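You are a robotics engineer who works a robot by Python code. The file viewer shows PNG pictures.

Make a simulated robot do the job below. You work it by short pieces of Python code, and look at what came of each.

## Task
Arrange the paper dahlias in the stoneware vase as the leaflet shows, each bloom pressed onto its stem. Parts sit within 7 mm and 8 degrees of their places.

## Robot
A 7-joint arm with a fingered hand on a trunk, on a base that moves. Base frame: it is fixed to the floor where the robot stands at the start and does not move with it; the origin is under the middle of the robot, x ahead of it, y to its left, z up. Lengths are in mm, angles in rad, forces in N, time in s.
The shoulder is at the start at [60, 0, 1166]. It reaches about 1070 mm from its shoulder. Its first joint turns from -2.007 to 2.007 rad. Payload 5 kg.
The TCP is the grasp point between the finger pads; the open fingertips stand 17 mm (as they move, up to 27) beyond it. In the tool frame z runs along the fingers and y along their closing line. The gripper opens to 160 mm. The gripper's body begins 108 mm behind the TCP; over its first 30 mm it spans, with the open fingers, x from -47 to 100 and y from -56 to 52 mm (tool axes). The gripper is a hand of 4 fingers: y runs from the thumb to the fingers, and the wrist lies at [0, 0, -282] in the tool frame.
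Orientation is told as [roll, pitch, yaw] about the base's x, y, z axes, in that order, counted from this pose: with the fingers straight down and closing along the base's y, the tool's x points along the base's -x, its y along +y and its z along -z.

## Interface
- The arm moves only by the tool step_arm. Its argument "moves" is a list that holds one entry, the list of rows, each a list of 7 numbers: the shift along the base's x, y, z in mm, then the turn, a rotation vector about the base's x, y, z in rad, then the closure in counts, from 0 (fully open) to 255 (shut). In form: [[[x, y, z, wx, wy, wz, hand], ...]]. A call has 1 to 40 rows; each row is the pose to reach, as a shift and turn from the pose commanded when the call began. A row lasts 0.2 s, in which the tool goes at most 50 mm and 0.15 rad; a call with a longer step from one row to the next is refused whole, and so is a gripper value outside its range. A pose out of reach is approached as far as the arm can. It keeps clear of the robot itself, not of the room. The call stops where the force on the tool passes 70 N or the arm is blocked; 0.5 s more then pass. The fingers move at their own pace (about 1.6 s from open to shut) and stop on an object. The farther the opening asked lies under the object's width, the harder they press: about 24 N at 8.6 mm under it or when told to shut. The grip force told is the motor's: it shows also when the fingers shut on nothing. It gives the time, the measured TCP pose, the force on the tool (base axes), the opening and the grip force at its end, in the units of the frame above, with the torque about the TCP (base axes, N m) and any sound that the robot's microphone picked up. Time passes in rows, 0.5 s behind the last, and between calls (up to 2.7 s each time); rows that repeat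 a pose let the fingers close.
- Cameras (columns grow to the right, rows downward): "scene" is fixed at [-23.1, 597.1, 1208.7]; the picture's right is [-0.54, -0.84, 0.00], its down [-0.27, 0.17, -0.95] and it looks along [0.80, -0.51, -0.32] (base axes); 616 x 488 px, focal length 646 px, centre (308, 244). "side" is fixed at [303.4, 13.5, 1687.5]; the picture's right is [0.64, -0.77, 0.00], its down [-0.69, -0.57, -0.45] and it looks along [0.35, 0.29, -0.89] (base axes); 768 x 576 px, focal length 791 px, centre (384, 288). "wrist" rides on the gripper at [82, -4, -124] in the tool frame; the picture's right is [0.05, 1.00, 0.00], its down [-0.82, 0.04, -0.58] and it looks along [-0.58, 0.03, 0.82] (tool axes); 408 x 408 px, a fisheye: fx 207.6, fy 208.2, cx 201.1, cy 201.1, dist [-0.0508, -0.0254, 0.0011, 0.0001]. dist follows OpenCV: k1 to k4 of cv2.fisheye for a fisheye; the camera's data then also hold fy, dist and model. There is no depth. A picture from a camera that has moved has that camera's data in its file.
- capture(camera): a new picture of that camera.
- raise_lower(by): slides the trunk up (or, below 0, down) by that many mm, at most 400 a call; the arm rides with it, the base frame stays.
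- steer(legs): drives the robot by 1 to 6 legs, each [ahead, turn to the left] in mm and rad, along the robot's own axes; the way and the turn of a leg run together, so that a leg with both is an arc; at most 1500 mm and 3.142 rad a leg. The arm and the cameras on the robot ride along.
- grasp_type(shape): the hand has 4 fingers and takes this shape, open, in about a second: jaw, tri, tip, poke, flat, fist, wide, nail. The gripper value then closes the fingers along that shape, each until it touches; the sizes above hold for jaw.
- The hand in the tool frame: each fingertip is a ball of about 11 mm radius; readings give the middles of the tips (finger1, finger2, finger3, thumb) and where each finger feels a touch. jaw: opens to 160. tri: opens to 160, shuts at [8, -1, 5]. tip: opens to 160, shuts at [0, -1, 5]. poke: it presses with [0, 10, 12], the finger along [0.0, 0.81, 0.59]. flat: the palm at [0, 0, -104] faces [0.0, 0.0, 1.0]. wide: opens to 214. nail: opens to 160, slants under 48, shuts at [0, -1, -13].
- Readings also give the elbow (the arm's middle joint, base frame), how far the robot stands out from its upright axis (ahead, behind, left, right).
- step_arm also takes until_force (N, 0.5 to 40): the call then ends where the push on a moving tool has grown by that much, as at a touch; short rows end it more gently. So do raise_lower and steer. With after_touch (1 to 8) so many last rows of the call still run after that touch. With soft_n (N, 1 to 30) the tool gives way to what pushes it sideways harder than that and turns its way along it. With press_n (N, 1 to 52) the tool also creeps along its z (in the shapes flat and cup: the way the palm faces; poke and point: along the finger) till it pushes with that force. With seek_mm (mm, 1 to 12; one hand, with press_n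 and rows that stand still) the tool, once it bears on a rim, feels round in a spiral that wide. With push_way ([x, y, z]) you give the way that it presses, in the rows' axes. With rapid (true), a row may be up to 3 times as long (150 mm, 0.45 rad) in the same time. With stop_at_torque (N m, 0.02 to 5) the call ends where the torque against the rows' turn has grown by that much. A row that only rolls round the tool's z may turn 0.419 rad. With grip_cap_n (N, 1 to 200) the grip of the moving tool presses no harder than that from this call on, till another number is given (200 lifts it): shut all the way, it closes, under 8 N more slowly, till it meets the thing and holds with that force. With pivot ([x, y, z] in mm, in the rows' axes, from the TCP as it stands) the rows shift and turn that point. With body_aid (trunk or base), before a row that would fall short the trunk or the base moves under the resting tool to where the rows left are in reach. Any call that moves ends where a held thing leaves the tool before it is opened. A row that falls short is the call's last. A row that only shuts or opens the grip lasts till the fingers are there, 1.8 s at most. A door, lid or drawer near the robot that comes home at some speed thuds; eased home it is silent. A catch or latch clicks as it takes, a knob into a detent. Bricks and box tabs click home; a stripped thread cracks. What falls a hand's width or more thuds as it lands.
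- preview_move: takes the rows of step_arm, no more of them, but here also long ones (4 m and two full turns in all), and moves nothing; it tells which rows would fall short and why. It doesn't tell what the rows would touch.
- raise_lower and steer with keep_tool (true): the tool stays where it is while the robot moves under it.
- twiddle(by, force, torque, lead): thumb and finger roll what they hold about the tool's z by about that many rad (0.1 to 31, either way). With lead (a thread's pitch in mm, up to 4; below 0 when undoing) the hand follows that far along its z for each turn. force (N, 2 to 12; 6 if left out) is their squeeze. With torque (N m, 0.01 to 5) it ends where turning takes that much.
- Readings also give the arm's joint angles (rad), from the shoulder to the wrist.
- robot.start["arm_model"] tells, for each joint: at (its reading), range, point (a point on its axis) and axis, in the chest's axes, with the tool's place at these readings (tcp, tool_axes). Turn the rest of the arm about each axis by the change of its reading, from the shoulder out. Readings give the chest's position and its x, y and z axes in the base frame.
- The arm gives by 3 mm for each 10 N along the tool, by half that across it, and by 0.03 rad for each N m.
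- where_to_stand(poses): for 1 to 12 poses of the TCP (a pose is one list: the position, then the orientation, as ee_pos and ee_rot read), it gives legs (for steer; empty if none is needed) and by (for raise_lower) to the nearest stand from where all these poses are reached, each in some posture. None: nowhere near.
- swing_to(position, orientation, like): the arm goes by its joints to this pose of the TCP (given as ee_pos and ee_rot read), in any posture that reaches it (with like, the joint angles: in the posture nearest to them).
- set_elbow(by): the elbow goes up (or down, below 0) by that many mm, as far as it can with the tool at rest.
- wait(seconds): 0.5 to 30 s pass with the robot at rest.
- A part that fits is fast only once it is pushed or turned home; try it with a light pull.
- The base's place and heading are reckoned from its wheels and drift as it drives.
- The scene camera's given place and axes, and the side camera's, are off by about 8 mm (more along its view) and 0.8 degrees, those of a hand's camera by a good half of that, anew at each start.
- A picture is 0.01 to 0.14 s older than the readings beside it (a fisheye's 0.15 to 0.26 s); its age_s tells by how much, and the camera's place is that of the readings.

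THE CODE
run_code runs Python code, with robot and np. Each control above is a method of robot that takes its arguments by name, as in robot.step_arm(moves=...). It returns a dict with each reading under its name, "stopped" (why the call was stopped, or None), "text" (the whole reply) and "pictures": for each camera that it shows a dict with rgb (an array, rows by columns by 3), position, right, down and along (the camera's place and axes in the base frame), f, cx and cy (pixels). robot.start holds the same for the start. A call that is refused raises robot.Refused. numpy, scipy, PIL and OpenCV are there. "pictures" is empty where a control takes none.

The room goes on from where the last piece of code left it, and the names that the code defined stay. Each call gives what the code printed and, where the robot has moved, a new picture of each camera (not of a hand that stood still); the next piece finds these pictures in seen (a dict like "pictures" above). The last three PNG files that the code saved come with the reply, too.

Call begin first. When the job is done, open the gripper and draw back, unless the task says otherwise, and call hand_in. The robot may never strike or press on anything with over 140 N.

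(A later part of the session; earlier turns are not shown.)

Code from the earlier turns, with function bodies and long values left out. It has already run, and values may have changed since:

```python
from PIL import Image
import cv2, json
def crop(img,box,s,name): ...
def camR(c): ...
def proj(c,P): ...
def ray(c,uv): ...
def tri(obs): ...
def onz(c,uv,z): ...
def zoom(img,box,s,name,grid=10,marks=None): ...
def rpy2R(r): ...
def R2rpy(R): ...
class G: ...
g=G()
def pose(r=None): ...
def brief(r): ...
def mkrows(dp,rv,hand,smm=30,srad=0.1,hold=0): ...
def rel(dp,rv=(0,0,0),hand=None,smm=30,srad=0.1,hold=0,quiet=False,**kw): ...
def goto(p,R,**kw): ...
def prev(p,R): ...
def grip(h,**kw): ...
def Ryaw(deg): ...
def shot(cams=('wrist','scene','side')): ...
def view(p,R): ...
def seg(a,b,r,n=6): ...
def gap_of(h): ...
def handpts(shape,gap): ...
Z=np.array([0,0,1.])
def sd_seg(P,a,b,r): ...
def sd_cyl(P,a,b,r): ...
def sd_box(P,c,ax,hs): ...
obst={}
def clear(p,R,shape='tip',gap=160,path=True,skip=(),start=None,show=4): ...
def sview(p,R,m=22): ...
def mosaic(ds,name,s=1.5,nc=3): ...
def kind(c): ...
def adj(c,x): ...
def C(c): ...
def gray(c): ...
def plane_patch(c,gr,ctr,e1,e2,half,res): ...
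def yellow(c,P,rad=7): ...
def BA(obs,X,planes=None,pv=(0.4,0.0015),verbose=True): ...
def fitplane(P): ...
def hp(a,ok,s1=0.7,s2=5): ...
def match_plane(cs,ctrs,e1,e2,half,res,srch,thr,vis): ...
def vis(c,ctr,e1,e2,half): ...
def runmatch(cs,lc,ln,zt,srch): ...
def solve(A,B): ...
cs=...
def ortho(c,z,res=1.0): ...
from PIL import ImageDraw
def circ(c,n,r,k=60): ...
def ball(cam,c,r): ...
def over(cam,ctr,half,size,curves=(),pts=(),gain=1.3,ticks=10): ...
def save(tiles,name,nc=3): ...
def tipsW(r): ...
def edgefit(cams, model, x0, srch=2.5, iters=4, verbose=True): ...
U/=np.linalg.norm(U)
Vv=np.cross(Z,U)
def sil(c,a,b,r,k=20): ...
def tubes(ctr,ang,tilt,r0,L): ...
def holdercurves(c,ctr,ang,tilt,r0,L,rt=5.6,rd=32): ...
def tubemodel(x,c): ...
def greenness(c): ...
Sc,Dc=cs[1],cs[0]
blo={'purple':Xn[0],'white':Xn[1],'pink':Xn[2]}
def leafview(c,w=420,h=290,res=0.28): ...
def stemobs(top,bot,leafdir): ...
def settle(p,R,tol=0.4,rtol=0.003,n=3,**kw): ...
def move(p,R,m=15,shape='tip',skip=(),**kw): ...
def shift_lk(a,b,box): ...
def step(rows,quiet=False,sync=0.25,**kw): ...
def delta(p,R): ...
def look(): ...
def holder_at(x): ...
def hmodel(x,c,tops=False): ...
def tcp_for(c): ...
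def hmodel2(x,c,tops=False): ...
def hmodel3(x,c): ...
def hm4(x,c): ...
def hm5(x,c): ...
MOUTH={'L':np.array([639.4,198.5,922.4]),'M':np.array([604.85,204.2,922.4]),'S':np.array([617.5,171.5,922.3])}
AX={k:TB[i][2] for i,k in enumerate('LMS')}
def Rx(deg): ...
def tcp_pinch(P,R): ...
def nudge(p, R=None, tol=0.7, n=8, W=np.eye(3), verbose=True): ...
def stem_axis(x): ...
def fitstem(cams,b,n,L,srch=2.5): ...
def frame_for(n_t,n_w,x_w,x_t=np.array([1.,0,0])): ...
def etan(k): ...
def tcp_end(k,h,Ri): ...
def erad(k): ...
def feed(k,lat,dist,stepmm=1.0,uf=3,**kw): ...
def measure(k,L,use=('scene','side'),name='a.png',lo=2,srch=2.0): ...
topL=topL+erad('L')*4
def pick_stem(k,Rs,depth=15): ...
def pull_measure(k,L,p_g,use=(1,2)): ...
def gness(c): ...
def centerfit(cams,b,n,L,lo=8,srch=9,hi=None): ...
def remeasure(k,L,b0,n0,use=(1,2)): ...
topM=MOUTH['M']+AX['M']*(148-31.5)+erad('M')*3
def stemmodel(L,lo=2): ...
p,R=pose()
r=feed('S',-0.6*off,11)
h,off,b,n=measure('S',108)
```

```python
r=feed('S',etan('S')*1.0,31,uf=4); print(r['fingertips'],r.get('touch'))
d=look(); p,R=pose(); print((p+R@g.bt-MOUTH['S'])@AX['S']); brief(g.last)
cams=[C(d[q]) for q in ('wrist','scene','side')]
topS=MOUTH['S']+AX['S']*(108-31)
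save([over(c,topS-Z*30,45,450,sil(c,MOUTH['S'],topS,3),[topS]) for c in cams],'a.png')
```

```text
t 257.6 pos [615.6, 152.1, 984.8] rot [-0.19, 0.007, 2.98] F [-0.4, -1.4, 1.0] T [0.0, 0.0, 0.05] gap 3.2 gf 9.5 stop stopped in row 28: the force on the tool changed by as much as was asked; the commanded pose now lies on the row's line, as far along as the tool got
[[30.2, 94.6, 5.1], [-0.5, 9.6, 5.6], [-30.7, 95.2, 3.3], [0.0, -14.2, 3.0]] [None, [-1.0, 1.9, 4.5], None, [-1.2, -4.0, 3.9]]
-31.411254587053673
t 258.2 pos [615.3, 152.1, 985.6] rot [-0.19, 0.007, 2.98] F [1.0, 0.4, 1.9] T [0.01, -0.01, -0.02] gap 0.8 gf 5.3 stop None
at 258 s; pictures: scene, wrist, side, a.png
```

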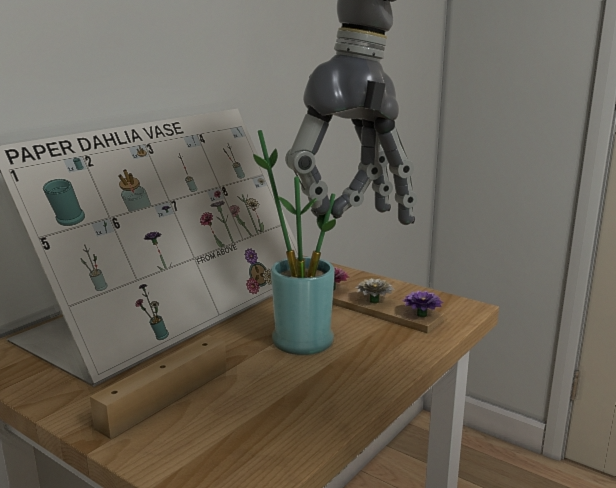

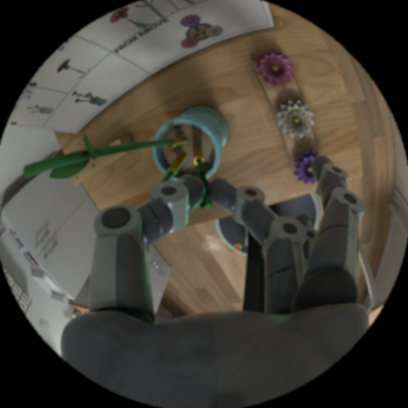

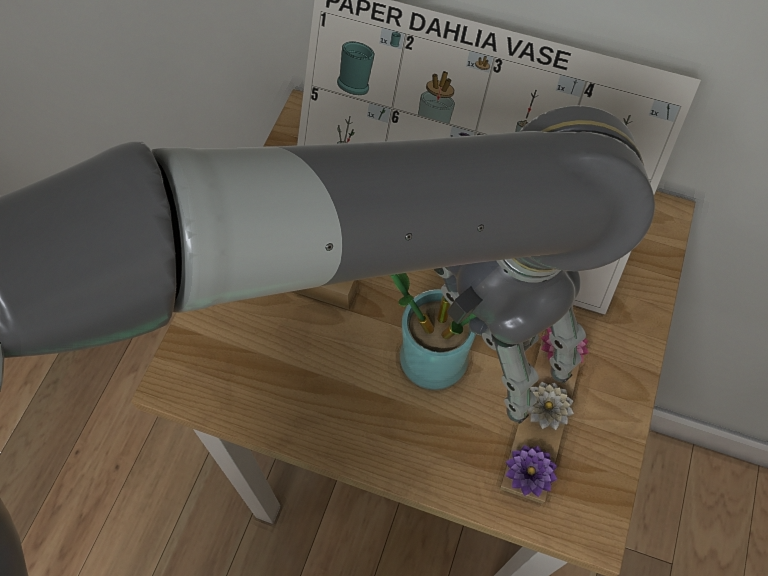

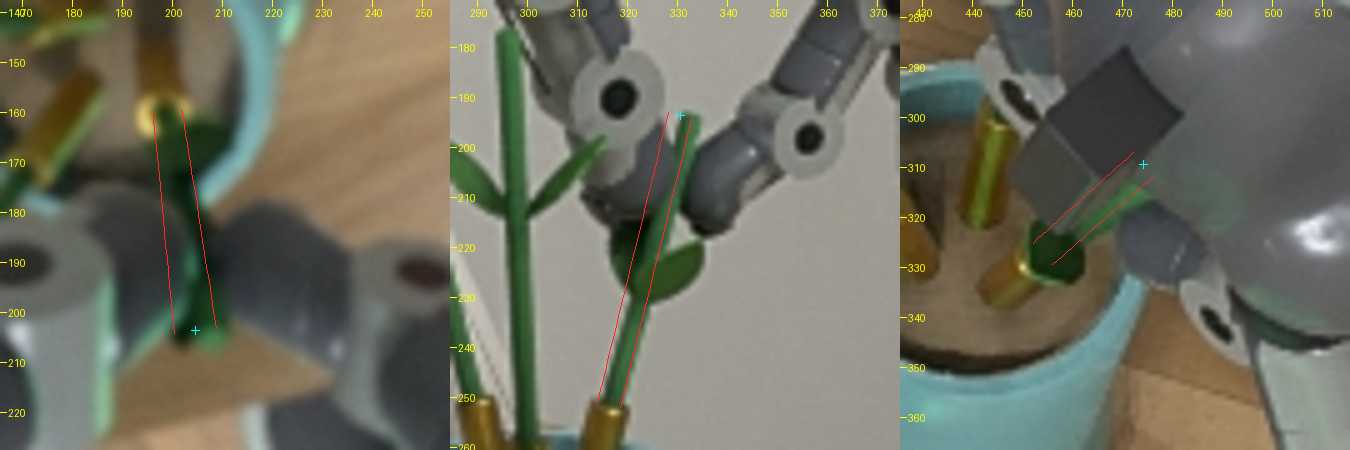

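```python
step([[0,0,0,0,0,0,222]]*4)
rel(AX['S']*45,smm=8,hold=1)
topS=topS+erad('S')*2
obst['stemS']=stemobs(topS,MOUTH['S'],etan('S'))
move((560,50,1060),Ryaw(-160))
move((560,20,1060),Ryaw(-70),hand=100)
move((571,-20,960),Ryaw(-70),hold=1)
d=look()
cams=[C(d[q]) for q in ('wrist','scene','side')]
tops={'L':topL,'M':topM,'S':topS}
save([over(c,tops[k]-Z*20,36,450,sil(c,MOUTH[k],tops[k],3),[tops[k]]) for c in cams[1:] for k in 'LMS'],'a.png')
```

```text
t 259.9 pos [614.7, 152.6, 985.5] rot [-0.19, 0.007, 2.98] F [-0.4, 0.0, 0.2] T [0.01, 0.0, 0.01] gap 21.2 gf 0.0 stop None
t 261.6 pos [613.7, 141.6, 1029.9] rot [-0.19, 0.007, 2.98] F [0.3, 1.3, 0.1] T [-0.03, 0.0, 0.04] gap 21.2 gf 0.0 stop None
clear [('stemS', (23.9, 'thumb', 0.04)), ('stemL', (45.4, 'thumb', 0.0)), ('stemM', (46.2, 'thumb', 0.0))]
t 263.3 pos [558.7, 51.6, 1061.1] rot [0.001, 0.001, -2.793] F [0.6, 0.4, 0.0] T [-0.02, -0.03, 0.0] gap 21.2 gf 0.1 stop None
clear [('stemS', (87.2, 'idle30', 1.0)), ('stemL', (88.8, 'idle30', 1.0)), ('stemM', (96.9, 'thumb', 0.0))]
t 266.8 pos [560.6, 18.1, 1059.6] rot [-0.001, 0.0, -1.222] F [-0.4, -0.7, 0.5] T [0.0, 0.02, -0.01] gap 95.0 gf 0.0 stop None
clear [('stemS', (82.1, 'idle30', 0.33)), ('stemL', (90.4, 'idle30', 0.0)), ('white', (104.5, 'f0', 1.0))]
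t 268.3 pos [571.2, -19.2, 959.3] rot [0.001, 0.002, -1.226] F [-0.7, 0.4, 0.4] T [0.0, -0.02, 0.02] gap 95.0 gf 0.2 stop None
at 269 s; pictures: scene, wrist, side, a.png
```

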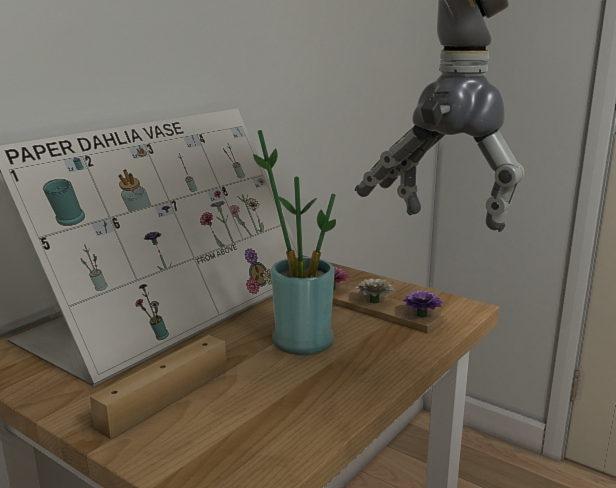

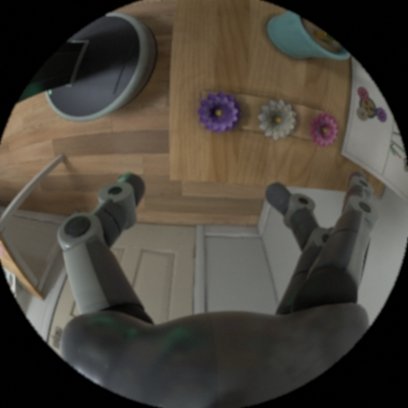

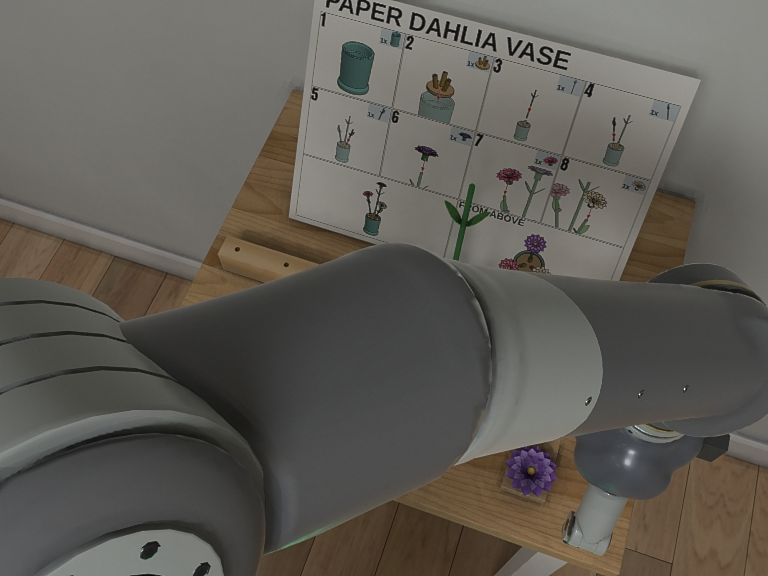

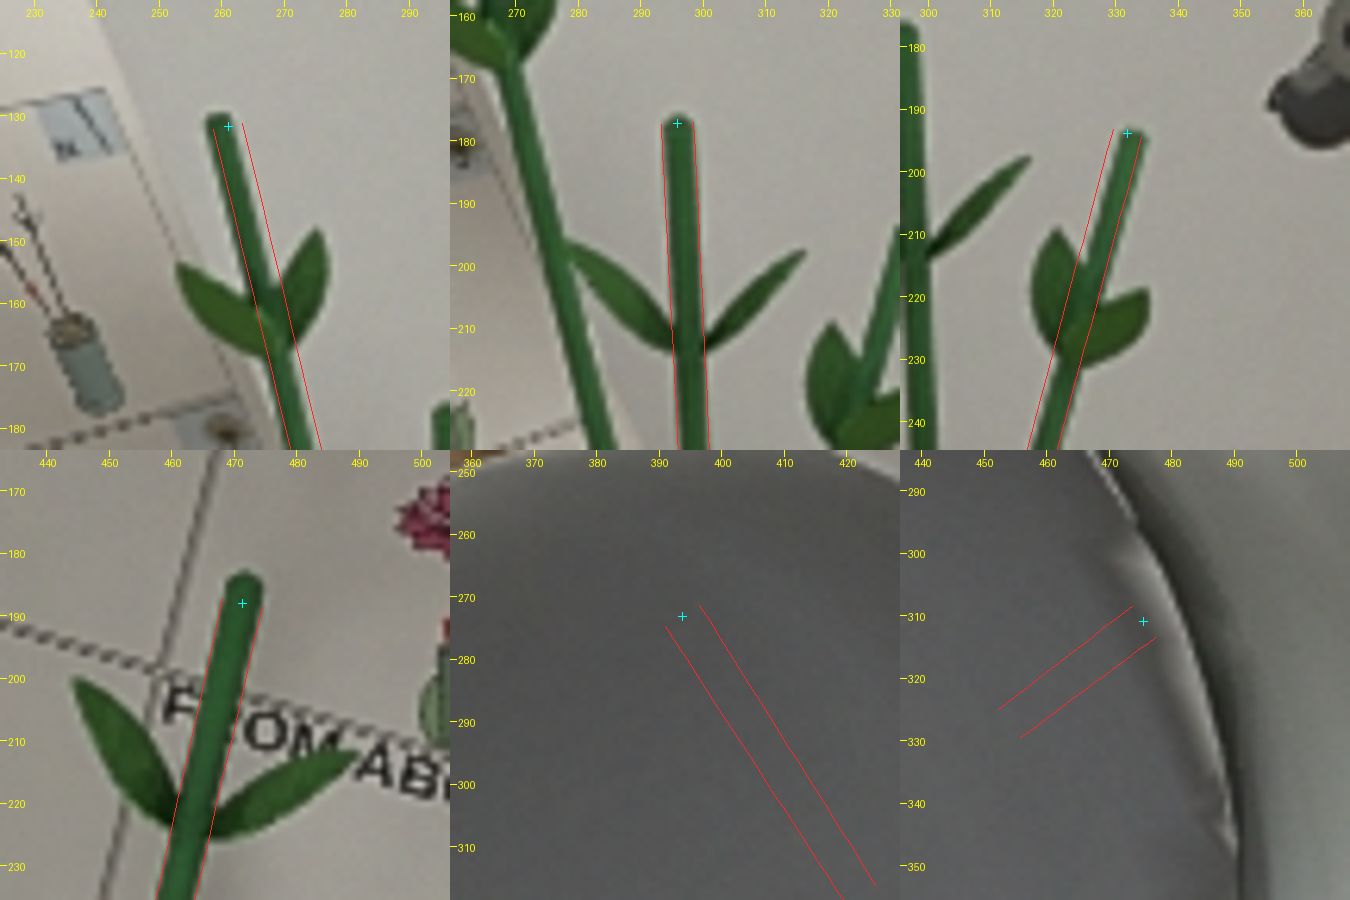

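```python
def orthoat(c,ctr,n,e1,half=36,res=0.16):
    e2=np.cross(n,e1); t=np.arange(-half,half,res); A,B=np.meshgrid(t,-t); P=np.array(ctr)+A[...,None]*e1+B[...,None]*e2; uv=proj(c,P).astype(np.float32)
    return np.clip(cv2.remap(c['rgb'],uv[...,0],uv[...,1],cv2.INTER_CUBIC)*1.5,0,255).astype(np.uint8)
T=[]
for c in (cs[0],cams[0]):
  for k_,P in blo.items():
    im=Image.fromarray(orthoat(c,[P[0],P[1],833],Z,-Vv)); dr=ImageDraw.Draw(im)
    for a in range(0,360,30): dr.line([225+170*np.cos(np.radians(a)),225+170*np.sin(np.radians(a)),225+200*np.cos(np.radians(a)),225+200*np.sin(np.radians(a))],fill=(255,255,0))
    dr.ellipse([50,50,400,400],outline=(255,0,0)); T.append(np.array(im))
save(T,'a.png')
avg=dict(Sc); avg['rgb']=np.mean([s['scene']['rgb'] for s in g.shots[:10]],0)
P=blo['purple']
save([over(avg,P-Z*10,24,900,[circ([P[0],P[1],833],Z,28),circ([P[0],P[1],812],Z,7),circ([P[0],P[1],839],Z,22)],[P],gain=1.8)],'b.png',1)
```

```text
at 269 s; pictures: a.png, b.png
```

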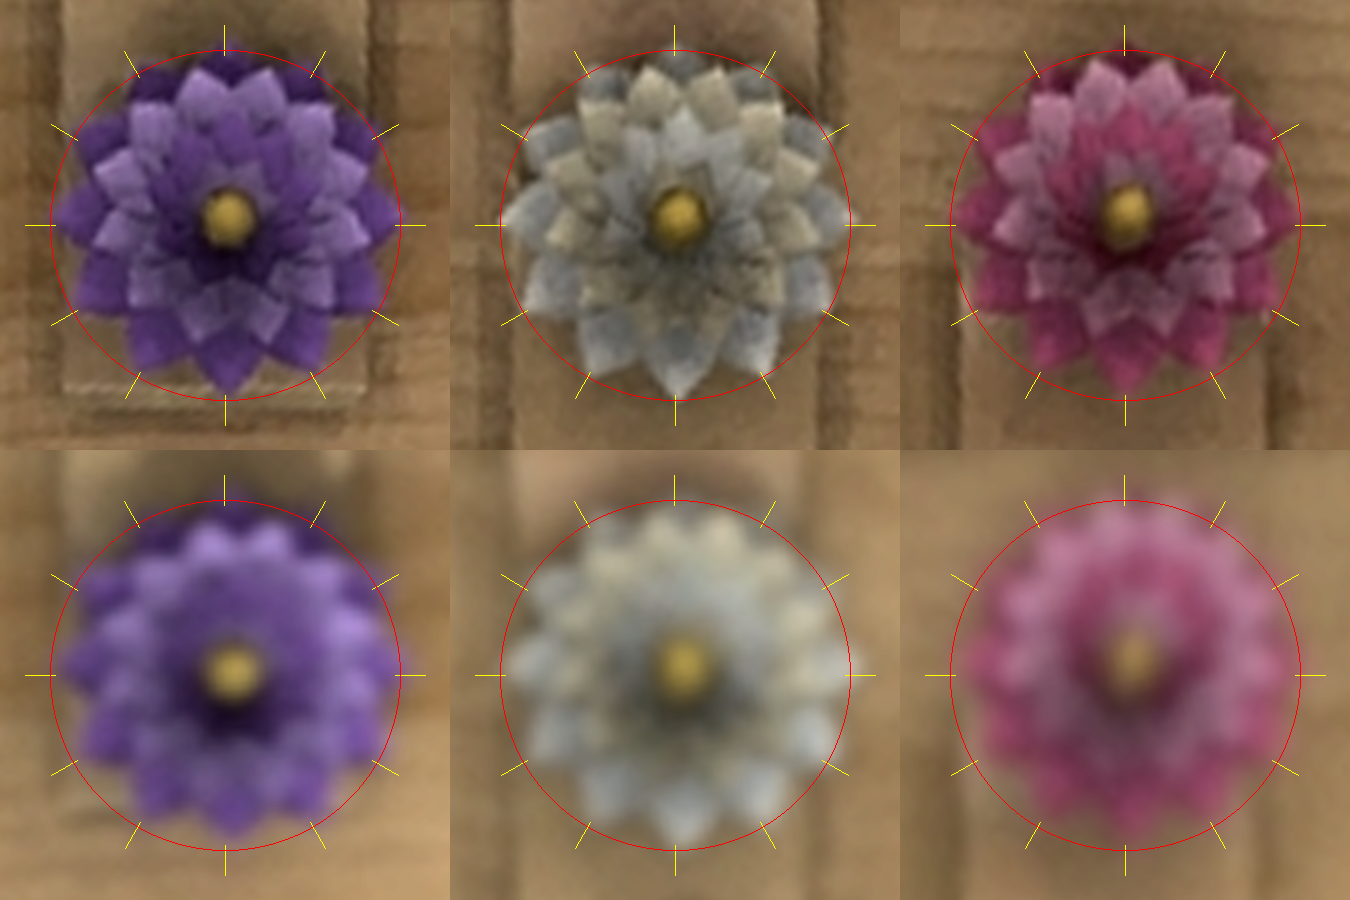

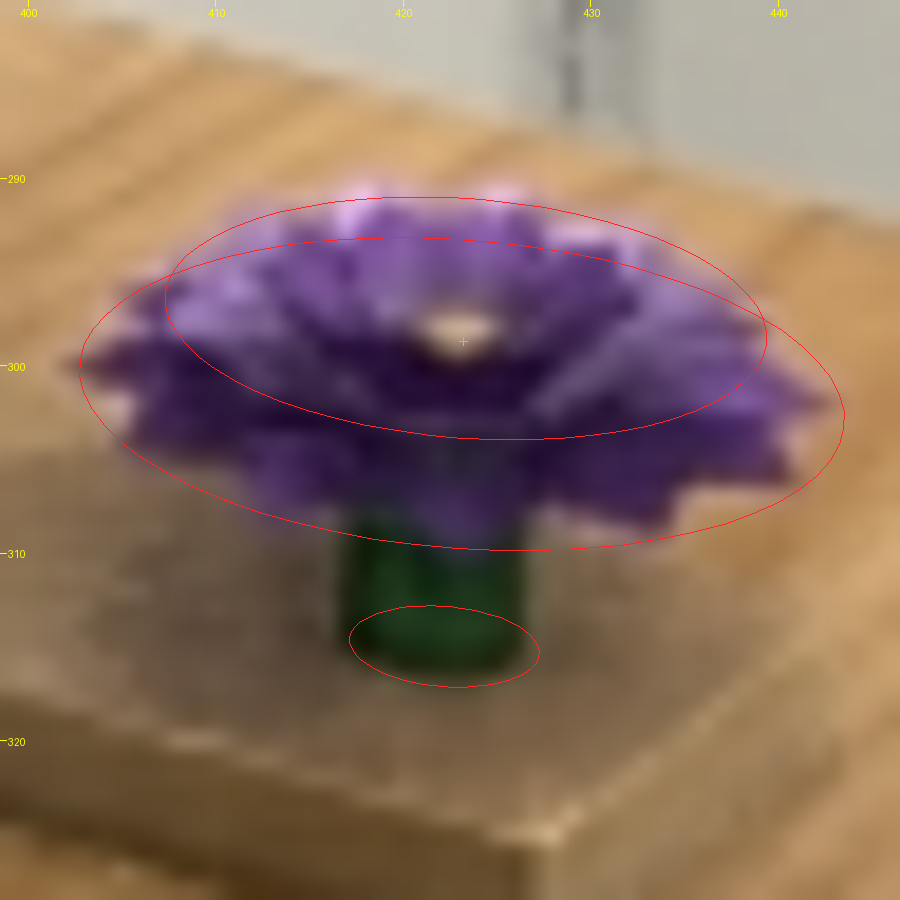

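```python
BL={k_:np.array([P[0],P[1],833.])+0.8*U-0.3*Vv for k_,P in blo.items()}
Rb=Ryaw(-159.9)@Rx(-2)
pb=tcp_pinch(BL['purple'],Rb)
move((571,0,960),Rb,hand=128)
move(pb+Z*45,Rb,hold=1)
move(pb,Rb,smm=8,hold=2,skip=('purple',),m=8)
nudge(pb,tol=0.7,W=np.array([U,0.3*Vv,0.8*Z]))
d=look()
def bloomcurves(c,ctr,n=Z):
    ctr=np.array(ctr); return [circ(ctr+n,n,28),circ(ctr-20*n,n,7)]+sil(c,ctr-20*n,ctr-8*n,7)
def showbloom(d,ctr,n=Z,name='a.png',half=(60,40,50)):
    cams=[C(d[q]) for q in ('wrist','scene','side')]
    save([over(c,ctr,hf,480,bloomcurves(c,ctr,n)+[ball(c,t,r_) for t,r_ in zip(tipsW(g.last)[[1,3]],(10.3,12.3))],[ctr+4*n],gain=1.6) for c,hf in zip(cams,half)],name)
showbloom(d,BL['purple']); print(g.last['fingertips'],g.last['elbow'])
```

```text
clear [('stemS', (94.5, 'idle30', 0.0)), ('purple', (101.2, 'thumb', 1.0)), ('white', (105.5, 'f0', 0.0))]
t 272.5 pos [570.8, 0.1, 959.8] rot [0.03, 0.0, -2.798] F [0.6, -0.1, 0.6] T [0.01, 0.02, -0.01] gap 79.5 gf 0.1 stop None
clear [('purple', (31.2, 'thumb', 1.0)), ('white', (62.4, 'thumb', 1.0)), ('stemS', (63.1, 'body', 1.0))]
t 273.5 pos [571.2, 21.5, 882.7] rot [0.038, -0.002, -2.795] F [-0.7, -0.6, -0.1] T [0.0, 0.02, -0.03] gap 79.5 gf 0.0 stop None
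clear [('table', (20.2, 'thumb', 1.0)), ('white', (51.0, 'thumb', 1.0)), ('stemS', (60.9, 'body', 1.0))]
t 275.2 pos [572.7, 25.1, 837.8] rot [0.038, -0.002, -2.795] F [0.6, 0.2, -0.1] T [0.02, -0.01, -0.03] gap 79.5 gf 0.0 stop None
  nudge [-0.88 -1.12  0.2 ] cmd [-0.48 -0.61  0.11] -> [-0.38 -0.02 -1.4 ]
  nudge [-0.38 -0.02 -1.4 ] cmd [-0.01  0.24 -0.82] -> [ 0.82 -1.02  1.  ]
  nudge [ 0.82 -1.02  1.  ] cmd [ 0.54 -0.56  0.86] -> [ 0.12 -0.72  0.9 ]
  nudge [ 0.12 -0.72  0.9 ] cmd [-0.12 -0.17  0.27] -> [-0.58  0.18 -1.2 ]
  nudge [-0.58  0.18 -1.2 ] cmd [-0.35  0.26 -0.86] -> [0.92 1.68 0.2 ]
  nudge [0.92 1.68 0.2 ] cmd [0.64 0.88 0.38] -> [-0.58 -1.22 -0.4 ]
  nudge [-0.58 -1.22 -0.4 ] cmd [-0.53 -1.05 -0.27] -> [ 1.12 -0.02 -0.4 ]
  nudge [ 1.12 -0.02 -0.4 ] cmd [ 0.75  0.26 -0.13] -> [ 1.12 -0.12 -0.4 ]
t 279.5 pos [570.7, 24.1, 838.4] rot [0.038, -0.002, -2.793] F [0.2, -0.1, -0.4] T [-0.02, 0.02, 0.0] gap 79.5 gf 0.1 stop None
[[29.6, 122.2, -11.9], [-0.2, 50.2, 6.0], [-30.1, 123.8, -14.7], [0.3, -53.2, 4.0]] [313.2, 239.6, 1342.5]
at 280 s; pictures: scene, wrist, side, a.png
```

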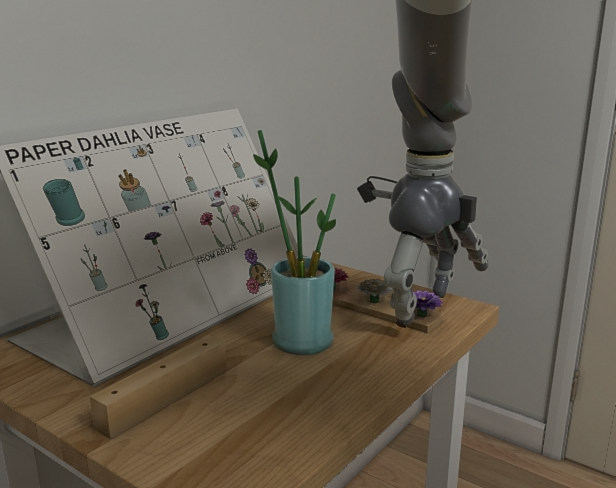

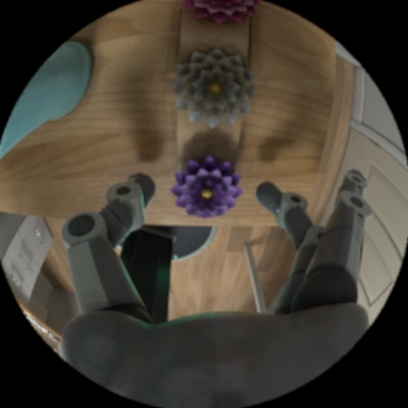

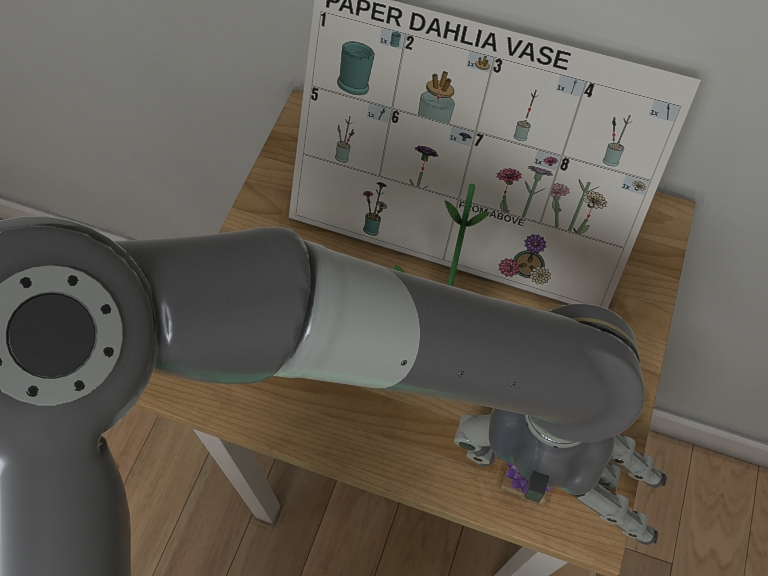

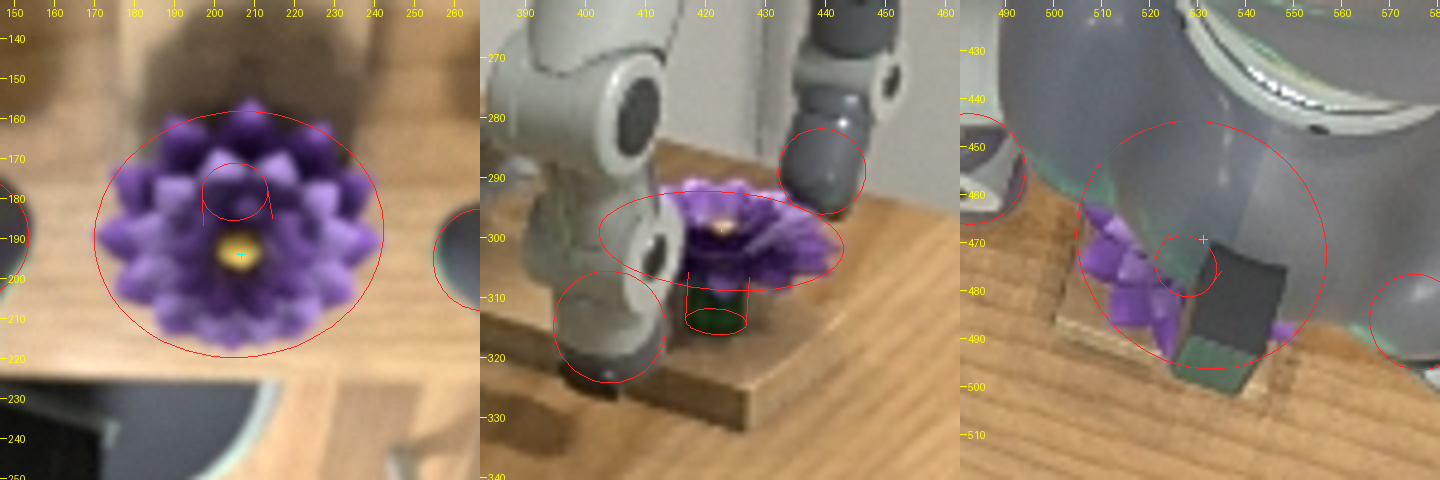

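```python
step([[0,0,0,0,0,0,152]]*2)
r=step([[0,0,0,0,0,0,200]]*8,grip_cap_n=5); print(r['fingertips'],r.get('touch'))
d=look(); brief(g.last); print(g.last['fingertips'],g.last.get('touch'))
showbloom(d,BL['purple'])
```

```text
t 281.4 pos [570.8, 24.1, 838.4] rot [0.038, -0.002, -2.793] F [0.4, -0.1, 0.1] T [-0.03, 0.01, 0.02] gap 63.8 gf 0.1 stop None
t 283.6 pos [570.8, 24.1, 838.4] rot [0.038, -0.002, -2.793] F [0.3, -0.6, 0.3] T [0.0, -0.01, 0.04] gap 52.6 gf 4.5 stop None
[[30.1, 101.9, 2.7], [0.0, 36.7, 5.0], [-30.1, 99.6, 1.2], [0.1, -38.9, 4.7]] [None, [0.6, 28.8, 6.3], None, [1.3, -29.0, 4.2]]
t 284.2 pos [570.8, 24.1, 838.4] rot [0.038, -0.002, -2.793] F [-0.3, -0.7, 0.0] T [-0.01, 0.02, 0.01] gap 52.6 gf 5.3 stop None
[[30.1, 101.9, 2.7], [0.0, 36.7, 5.0], [-30.1, 99.6, 1.2], [0.1, -38.9, 4.7]] [None, [0.4, 27.6, 5.7], None, [0.9, -28.7, 3.7]]
at 284 s; pictures: scene, wrist, side, a.png
```

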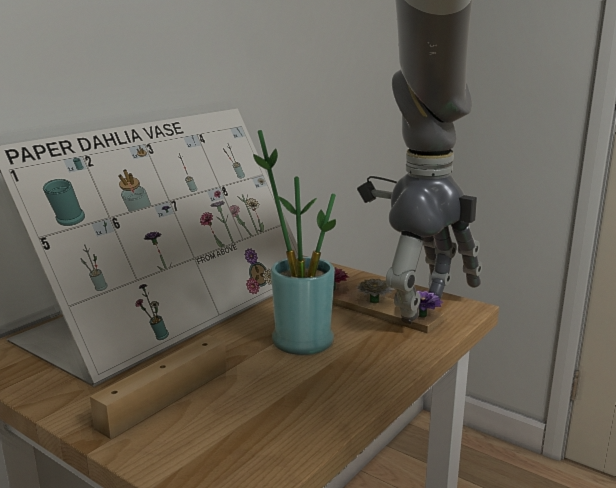

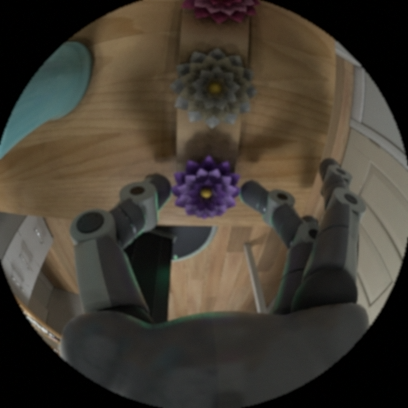

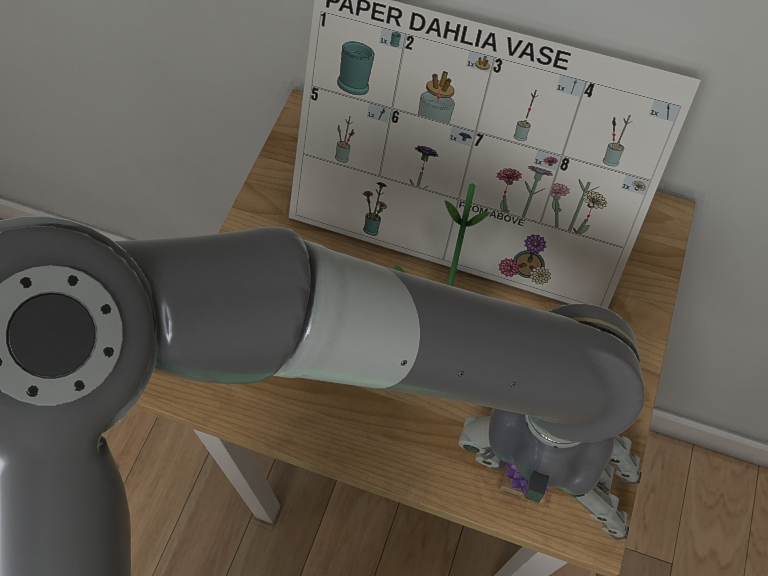

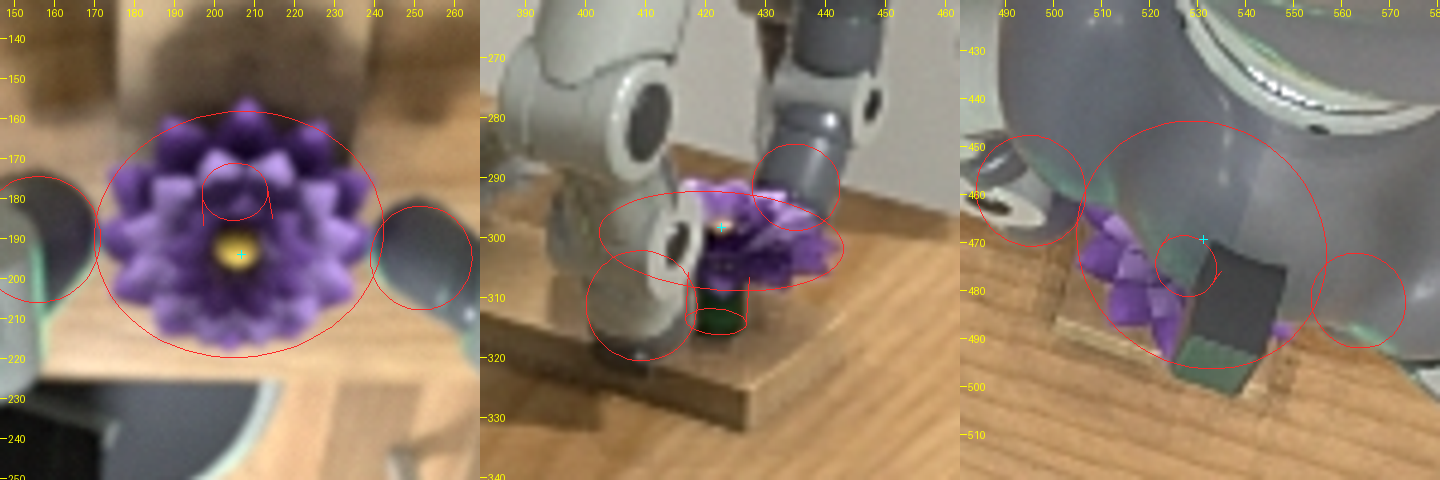

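```python
r=step([[0,0,0,0,0,0,200]]*4,grip_cap_n=9); print(r['fingertips'],r.get('touch'))
p_b,R_b=pose()
r=rel([0,0,30],smm=3,until_force=6,hold=2); print(r['fingertips'],r.get('touch'))
d=look(); p,R=pose()
showbloom(d,BL['purple']+p-p_b)
```

```text
t 285.1 pos [570.8, 24.1, 838.4] rot [0.038, -0.002, -2.793] F [0.0, -0.5, -0.3] T [-0.02, 0.04, 0.0] gap 52.1 gf 9.0 stop None
[[30.2, 95.2, 3.9], [0.1, 36.4, 6.3], [-29.6, 96.2, 4.7], [0.1, -38.9, 4.7]] [None, [1.5, 28.9, 5.9], None, [1.1, -29.0, 2.8]]
t 287.7 pos [573.7, 25.5, 867.9] rot [0.038, -0.002, -2.793] F [-1.2, 0.2, 0.5] T [0.0, -0.01, 0.01] gap 52.1 gf 8.6 stop None
[[29.7, 94.8, 4.8], [0.1, 36.4, 6.3], [-29.6, 96.2, 4.7], [0.1, -38.9, 4.7]] [None, [0.5, 28.2, 6.1], None, [0.6, -28.8, 3.1]]
at 288 s; pictures: scene, wrist, side, a.png
```

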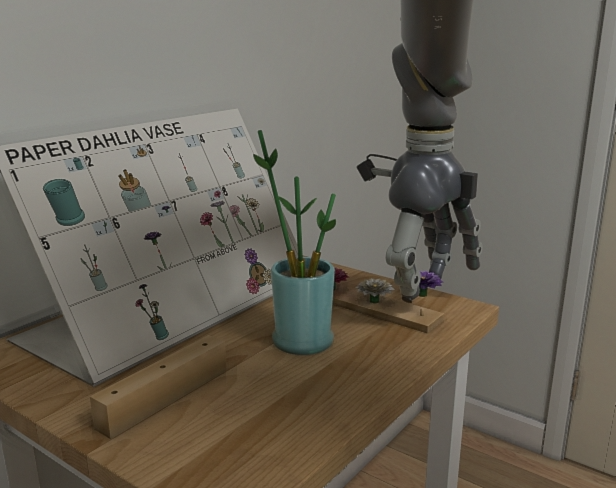

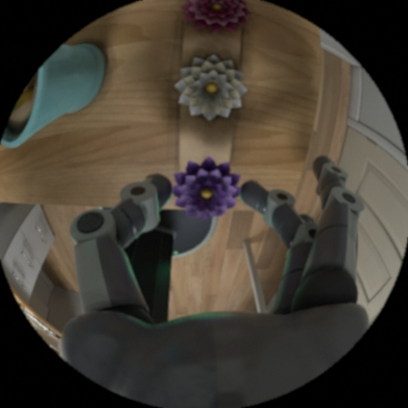

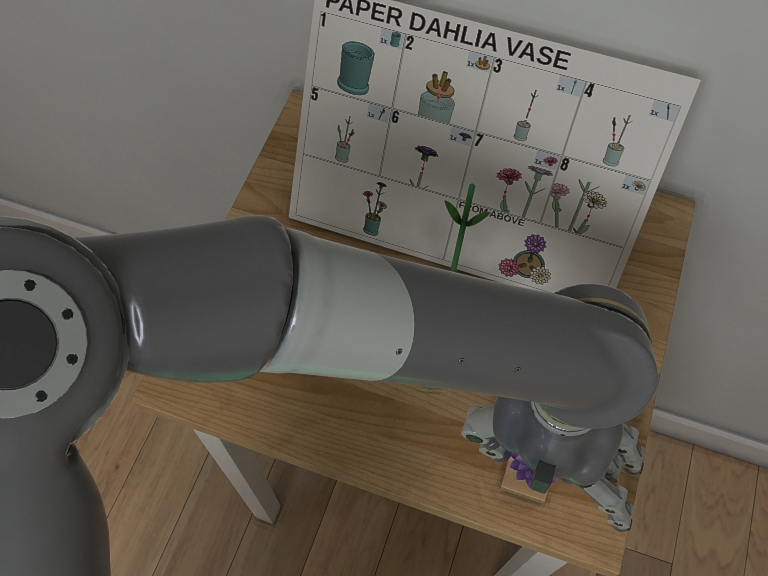

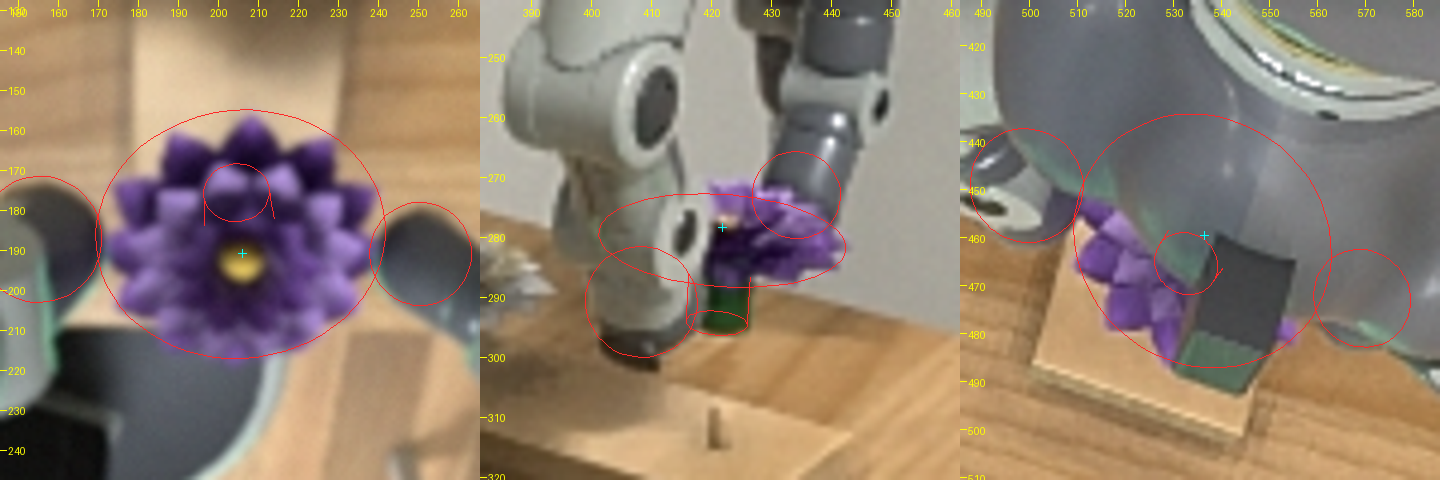

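```python
obst.pop('purple')
print('pin',onz(Sc,(420.4,314.8),812.5),BL['purple'])
g.pre={'purple':[s for s in g.shots if abs(s['r']['time_s']-284.2)<0.1][0]}
move((560,0,960),Rb,smm=20)
move((440,100,1080),Ryaw(-115)@Rx(-2),smm=25)
move((380,330,1090),Ryaw(-33)@Rx(-2),smm=25,hold=1)
d1=look(); print(g.last['elbow'],g.last['joint angles'])
move((380,330,1090),Ryaw(20)@Rx(-2),smm=25,hold=1)
d2=look()
ct=R_b.T@(BL['purple']-p_b); nt=R_b.T@Z
T=[]
for d in (d1,d2):
    p,R=pose(d['r']); c=C(d['scene']); T.append(over(c,p+R@ct,50,700,bloomcurves(c,p+R@ct,R@nt),gain=1.6))
save(T,'a.png',2)
```

```text
pin [572.05  26.3  812.5 ] [571.88  23.82 833.  ]
clear [('white', (45.1, 'f0', 0.0)), ('table', (50.8, 'thumb', 0.0)), ('stemS', (59.2, 'body', 0.0))]
t 289.9 pos [560.4, 0.1, 960.0] rot [0.032, -0.001, -2.785] F [-0.3, -0.6, 0.1] T [-0.02, -0.03, -0.01] gap 52.1 gf 9.0 stop None
clear [('stemS', (109.7, 'thumb', 0.0)), ('white', (121.4, 'thumb', 0.0)), ('stemL', (130.3, 'cam', 0.21))]
t 292.0 pos [438.8, 100.3, 1078.2] rot [0.035, 0.003, -2.007] F [0.0, 0.4, -0.3] T [0.0, 0.0, 0.0] gap 52.0 gf 8.8 stop None
clear [('stemM', (64.4, 'idle30', 0.33)), ('stemS', (103.0, 'idle30', 0.12)), ('stemL', (117.9, 'idle30', 0.29))]
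t 295.4 pos [381.3, 329.6, 1088.5] rot [0.039, -0.002, -0.576] F [-0.4, 0.5, -1.2] T [-0.02, 0.03, 0.0] gap 52.0 gf 9.0 stop None
[86.9, 108.4, 1542.4] [-1.616, 0.222, -0.915, 1.984, -0.096, 1.164, -0.714]
clear [('stemM', (196.9, 'thumb', 1.0)), ('stemL', (253.1, 'idle-30', 0.0)), ('stemS', (258.4, 'thumb', 1.0))]
t 298.6 pos [379.1, 329.2, 1090.2] rot [0.031, -0.001, 0.352] F [-0.2, -0.5, 0.2] T [0.02, -0.02, 0.0] gap 52.0 gf 9.3 stop None
at 299 s; pictures: scene, wrist, side, a.png
```

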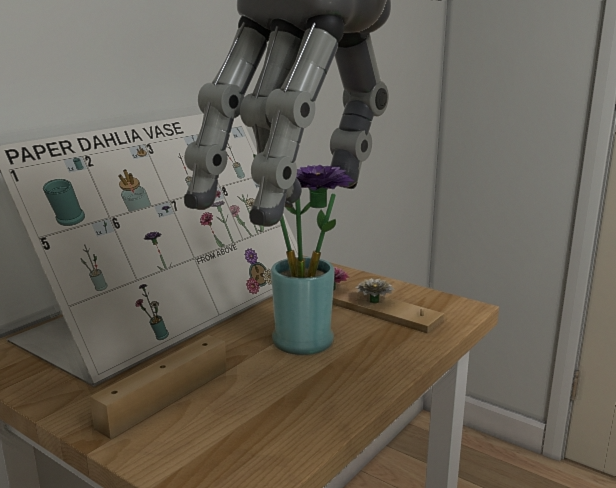

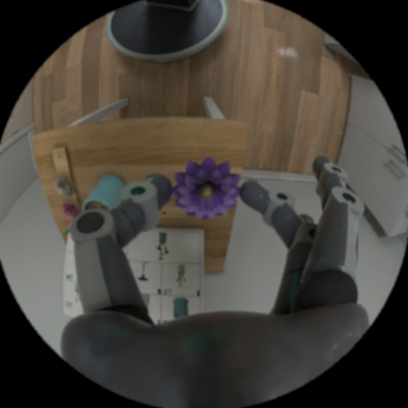

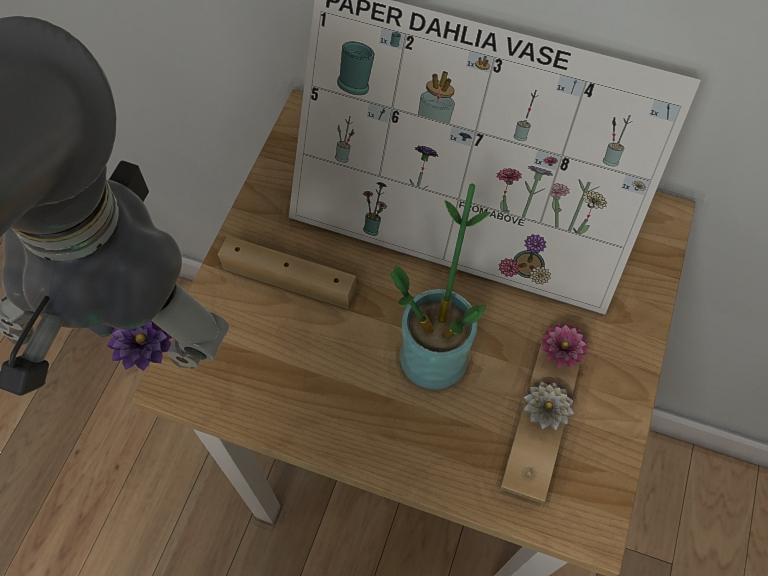

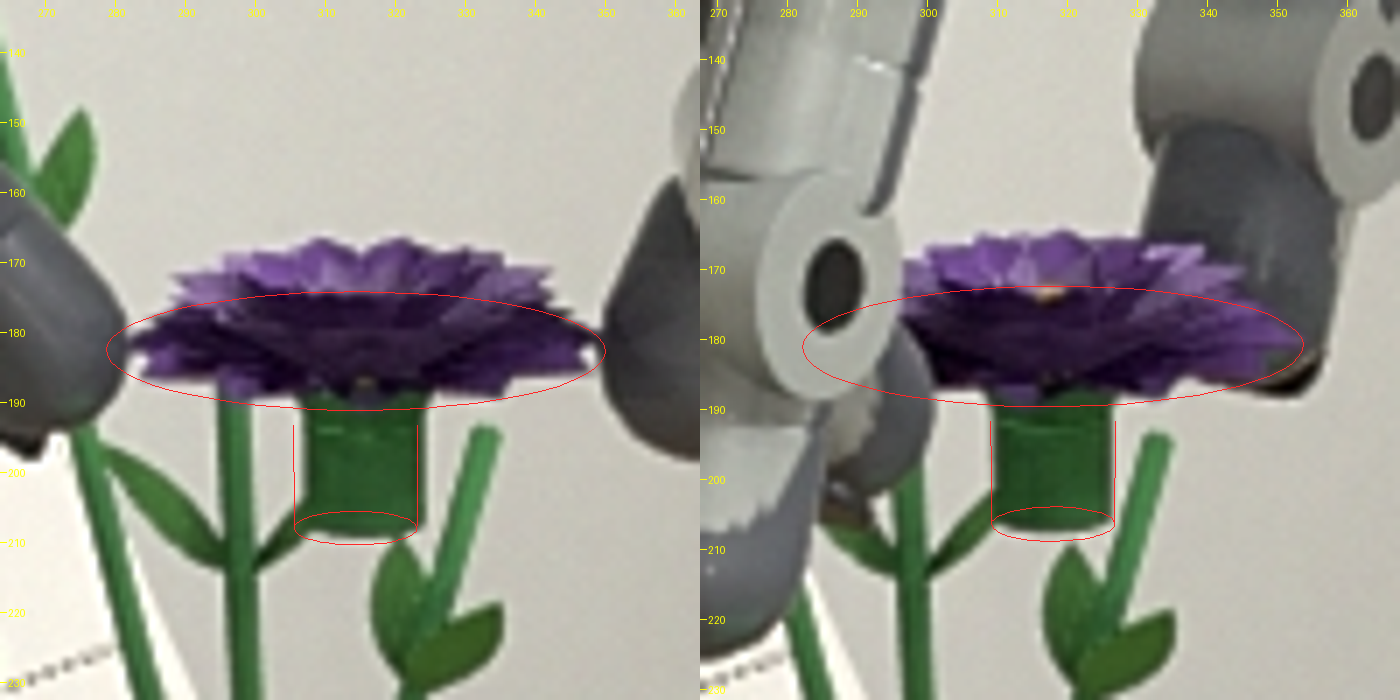

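```python
def totool(c,r):
    p,R=pose(r); o=dict(c); o['position']=R.T@(c['position']-p)
    for q in ('right','down','along'): o[q]=R.T@c[q]
    return o
def yellowc(c,P,rad=8):
    uv=proj(c,P); im=c['rgb'].astype(float)
    for it in range(3):
        x0,y0=np.round(uv).astype(int); w=im[y0-rad:y0+rad+1,x0-rad:x0+rad+1]
        s=(np.minimum(w[...,0],w[...,1]*1.25)-w[...,2])/(w.sum(2)/3+15); 
        m=np.clip((s-0.35*s.max())/(0.3*s.max()),0,1); Y,X=np.mgrid[-rad:rad+1,-rad:rad+1]; m*=np.hypot(X,Y)<=rad
        uv=np.array([x0+(m*X).sum()/m.sum(),y0+(m*Y).sum()/m.sum()])
    return uv,m.sum()
def calyx(c,b,n,top=9,r=6.85):
    o=sil(c,b+n*1.5,b+n*top,r,14)
    v=b-c['position']; v/=np.linalg.norm(v); w=np.cross(n,v); w/=np.linalg.norm(w); e=np.cross(n,w); e*=np.sign(-e@v)
    t=np.linspace(-0.8,0.8,12)[:,None]; o.append(b+(r-0.3)*(np.cos(t)*e*(1 if -v@n>0 else -1)+np.sin(t)*w)); return o
ct1=[totool(C(d['scene']),d['r']) for d in (d1,d2)]
xb=edgefit(ct1,lambda x,c:calyx(c,x[:3],nt,11),ct-20*nt,srch=2.5)
cw=totool(C(d2['wrist']),d2['r']); csd=totool(C(d2['side']),d2['r'])
yw=yellowc(cw,ct+4*nt); ys=yellowc(csd,ct+4*nt); print(yw,ys,tri([(cw,yw[0]),(csd,ys[0]),(ct1[1],(317,174.5))]))
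cw0=totool(C(g.pre['purple']['wrist']),g.pre['purple']['r']); print('pre',yellowc(cw0,ct+4*nt),ct,nt)
# stem tops
for k,(a,b) in {'L':((259.6,130.5),(471.5,186))}.items(): pass
fc=[C(d2['scene']),C(d2['side'])]; fc[0]=C(g.shots[-3]['scene'])
def fittop(k,L,cams,name=None):
    n=tops[k]-MOUTH[k]; n/=np.linalg.norm(n); Lv=L-31.3
    def m(x,c):
        t=np.array(x[:3]); b=np.array([x[3],x[4],MOUTH[k][2]]); n=(t-b)/np.linalg.norm(t-b)
        o=sil(c,b+n*4,t-n*54,2.9,30)+sil(c,t-n*20,t-n*2,2.9,20)
        v=t-c['position']; v/=np.linalg.norm(v); w=np.cross(n,v); w/=np.linalg.norm(w); e=np.cross(n,w); e*=np.sign(-e@v)
        a=np.linspace(-0.7,0.7,10)[:,None]; o.append(t+2.5*(-np.cos(a)*e*(1 if -v@n>0 else -1)+np.sin(a)*w)); return o
    x=edgefit(cams,m,[*tops[k],*MOUTH[k][:2]],srch=2,iters=6)
    t=x[:3]; b=np.array([x[3],x[4],MOUTH[k][2]]); n=(t-b)/np.linalg.norm(t-b)
    print(k,'top',t,'len',np.linalg.norm(t-b),'tilt vs tube',np.degrees(n@etan(k)),np.degrees(n@erad(k)))
    return t,n,[over(c,t-n*10,25,400,m(x,c),[t]) for c in cams]
SN={};T=[]
for k,L in (('L',188),('M',148),('S',108)):
    tops[k],SN[k],tl=fittop(k,L,fc); T+=tl
save(T[::2]+T[1::2],'a.png')
```

```text
fit [ 0.16 -1.3  24.92] mad 0.13 79
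(array([206.48, 191.3 ]), np.float64(71.49714841973031)) (array([139.96, 338.01]), np.float64(77.48782546722268)) (array([1.12, 0.25, 0.31]), [array([0. , 0.8]), array([-0.4, -0.8]), array([1.4, 0.9])])
pre (array([205.72, 193.16]), np.float64(87.23984040745437)) [0.93 0.43 5.42] [-0.    0.04 -1.  ]
fit [ 777.55  252.28 1415.08  639.92  198.65] mad 0.11 198
L top [ 777.55  252.28 1415.08] len 514.3417907935248 tilt vs tube 0.17807359904441425 2.039324596337928
fit [ 578.3   225.46 1034.8   604.37  204.55] mad 0.13 209
M top [ 578.3   225.46 1034.8 ] len 117.26196295500004 tilt vs tube 0.17076636000757936 1.9116211777948482
fit [612.05 149.67 997.05 609.86 176.78] mad 0.12 174
S top [612.05 149.67 997.05] len 79.54089503772207 tilt vs tube 4.719814510375834 4.781750767054105
at 299 s; pictures: a.png
```

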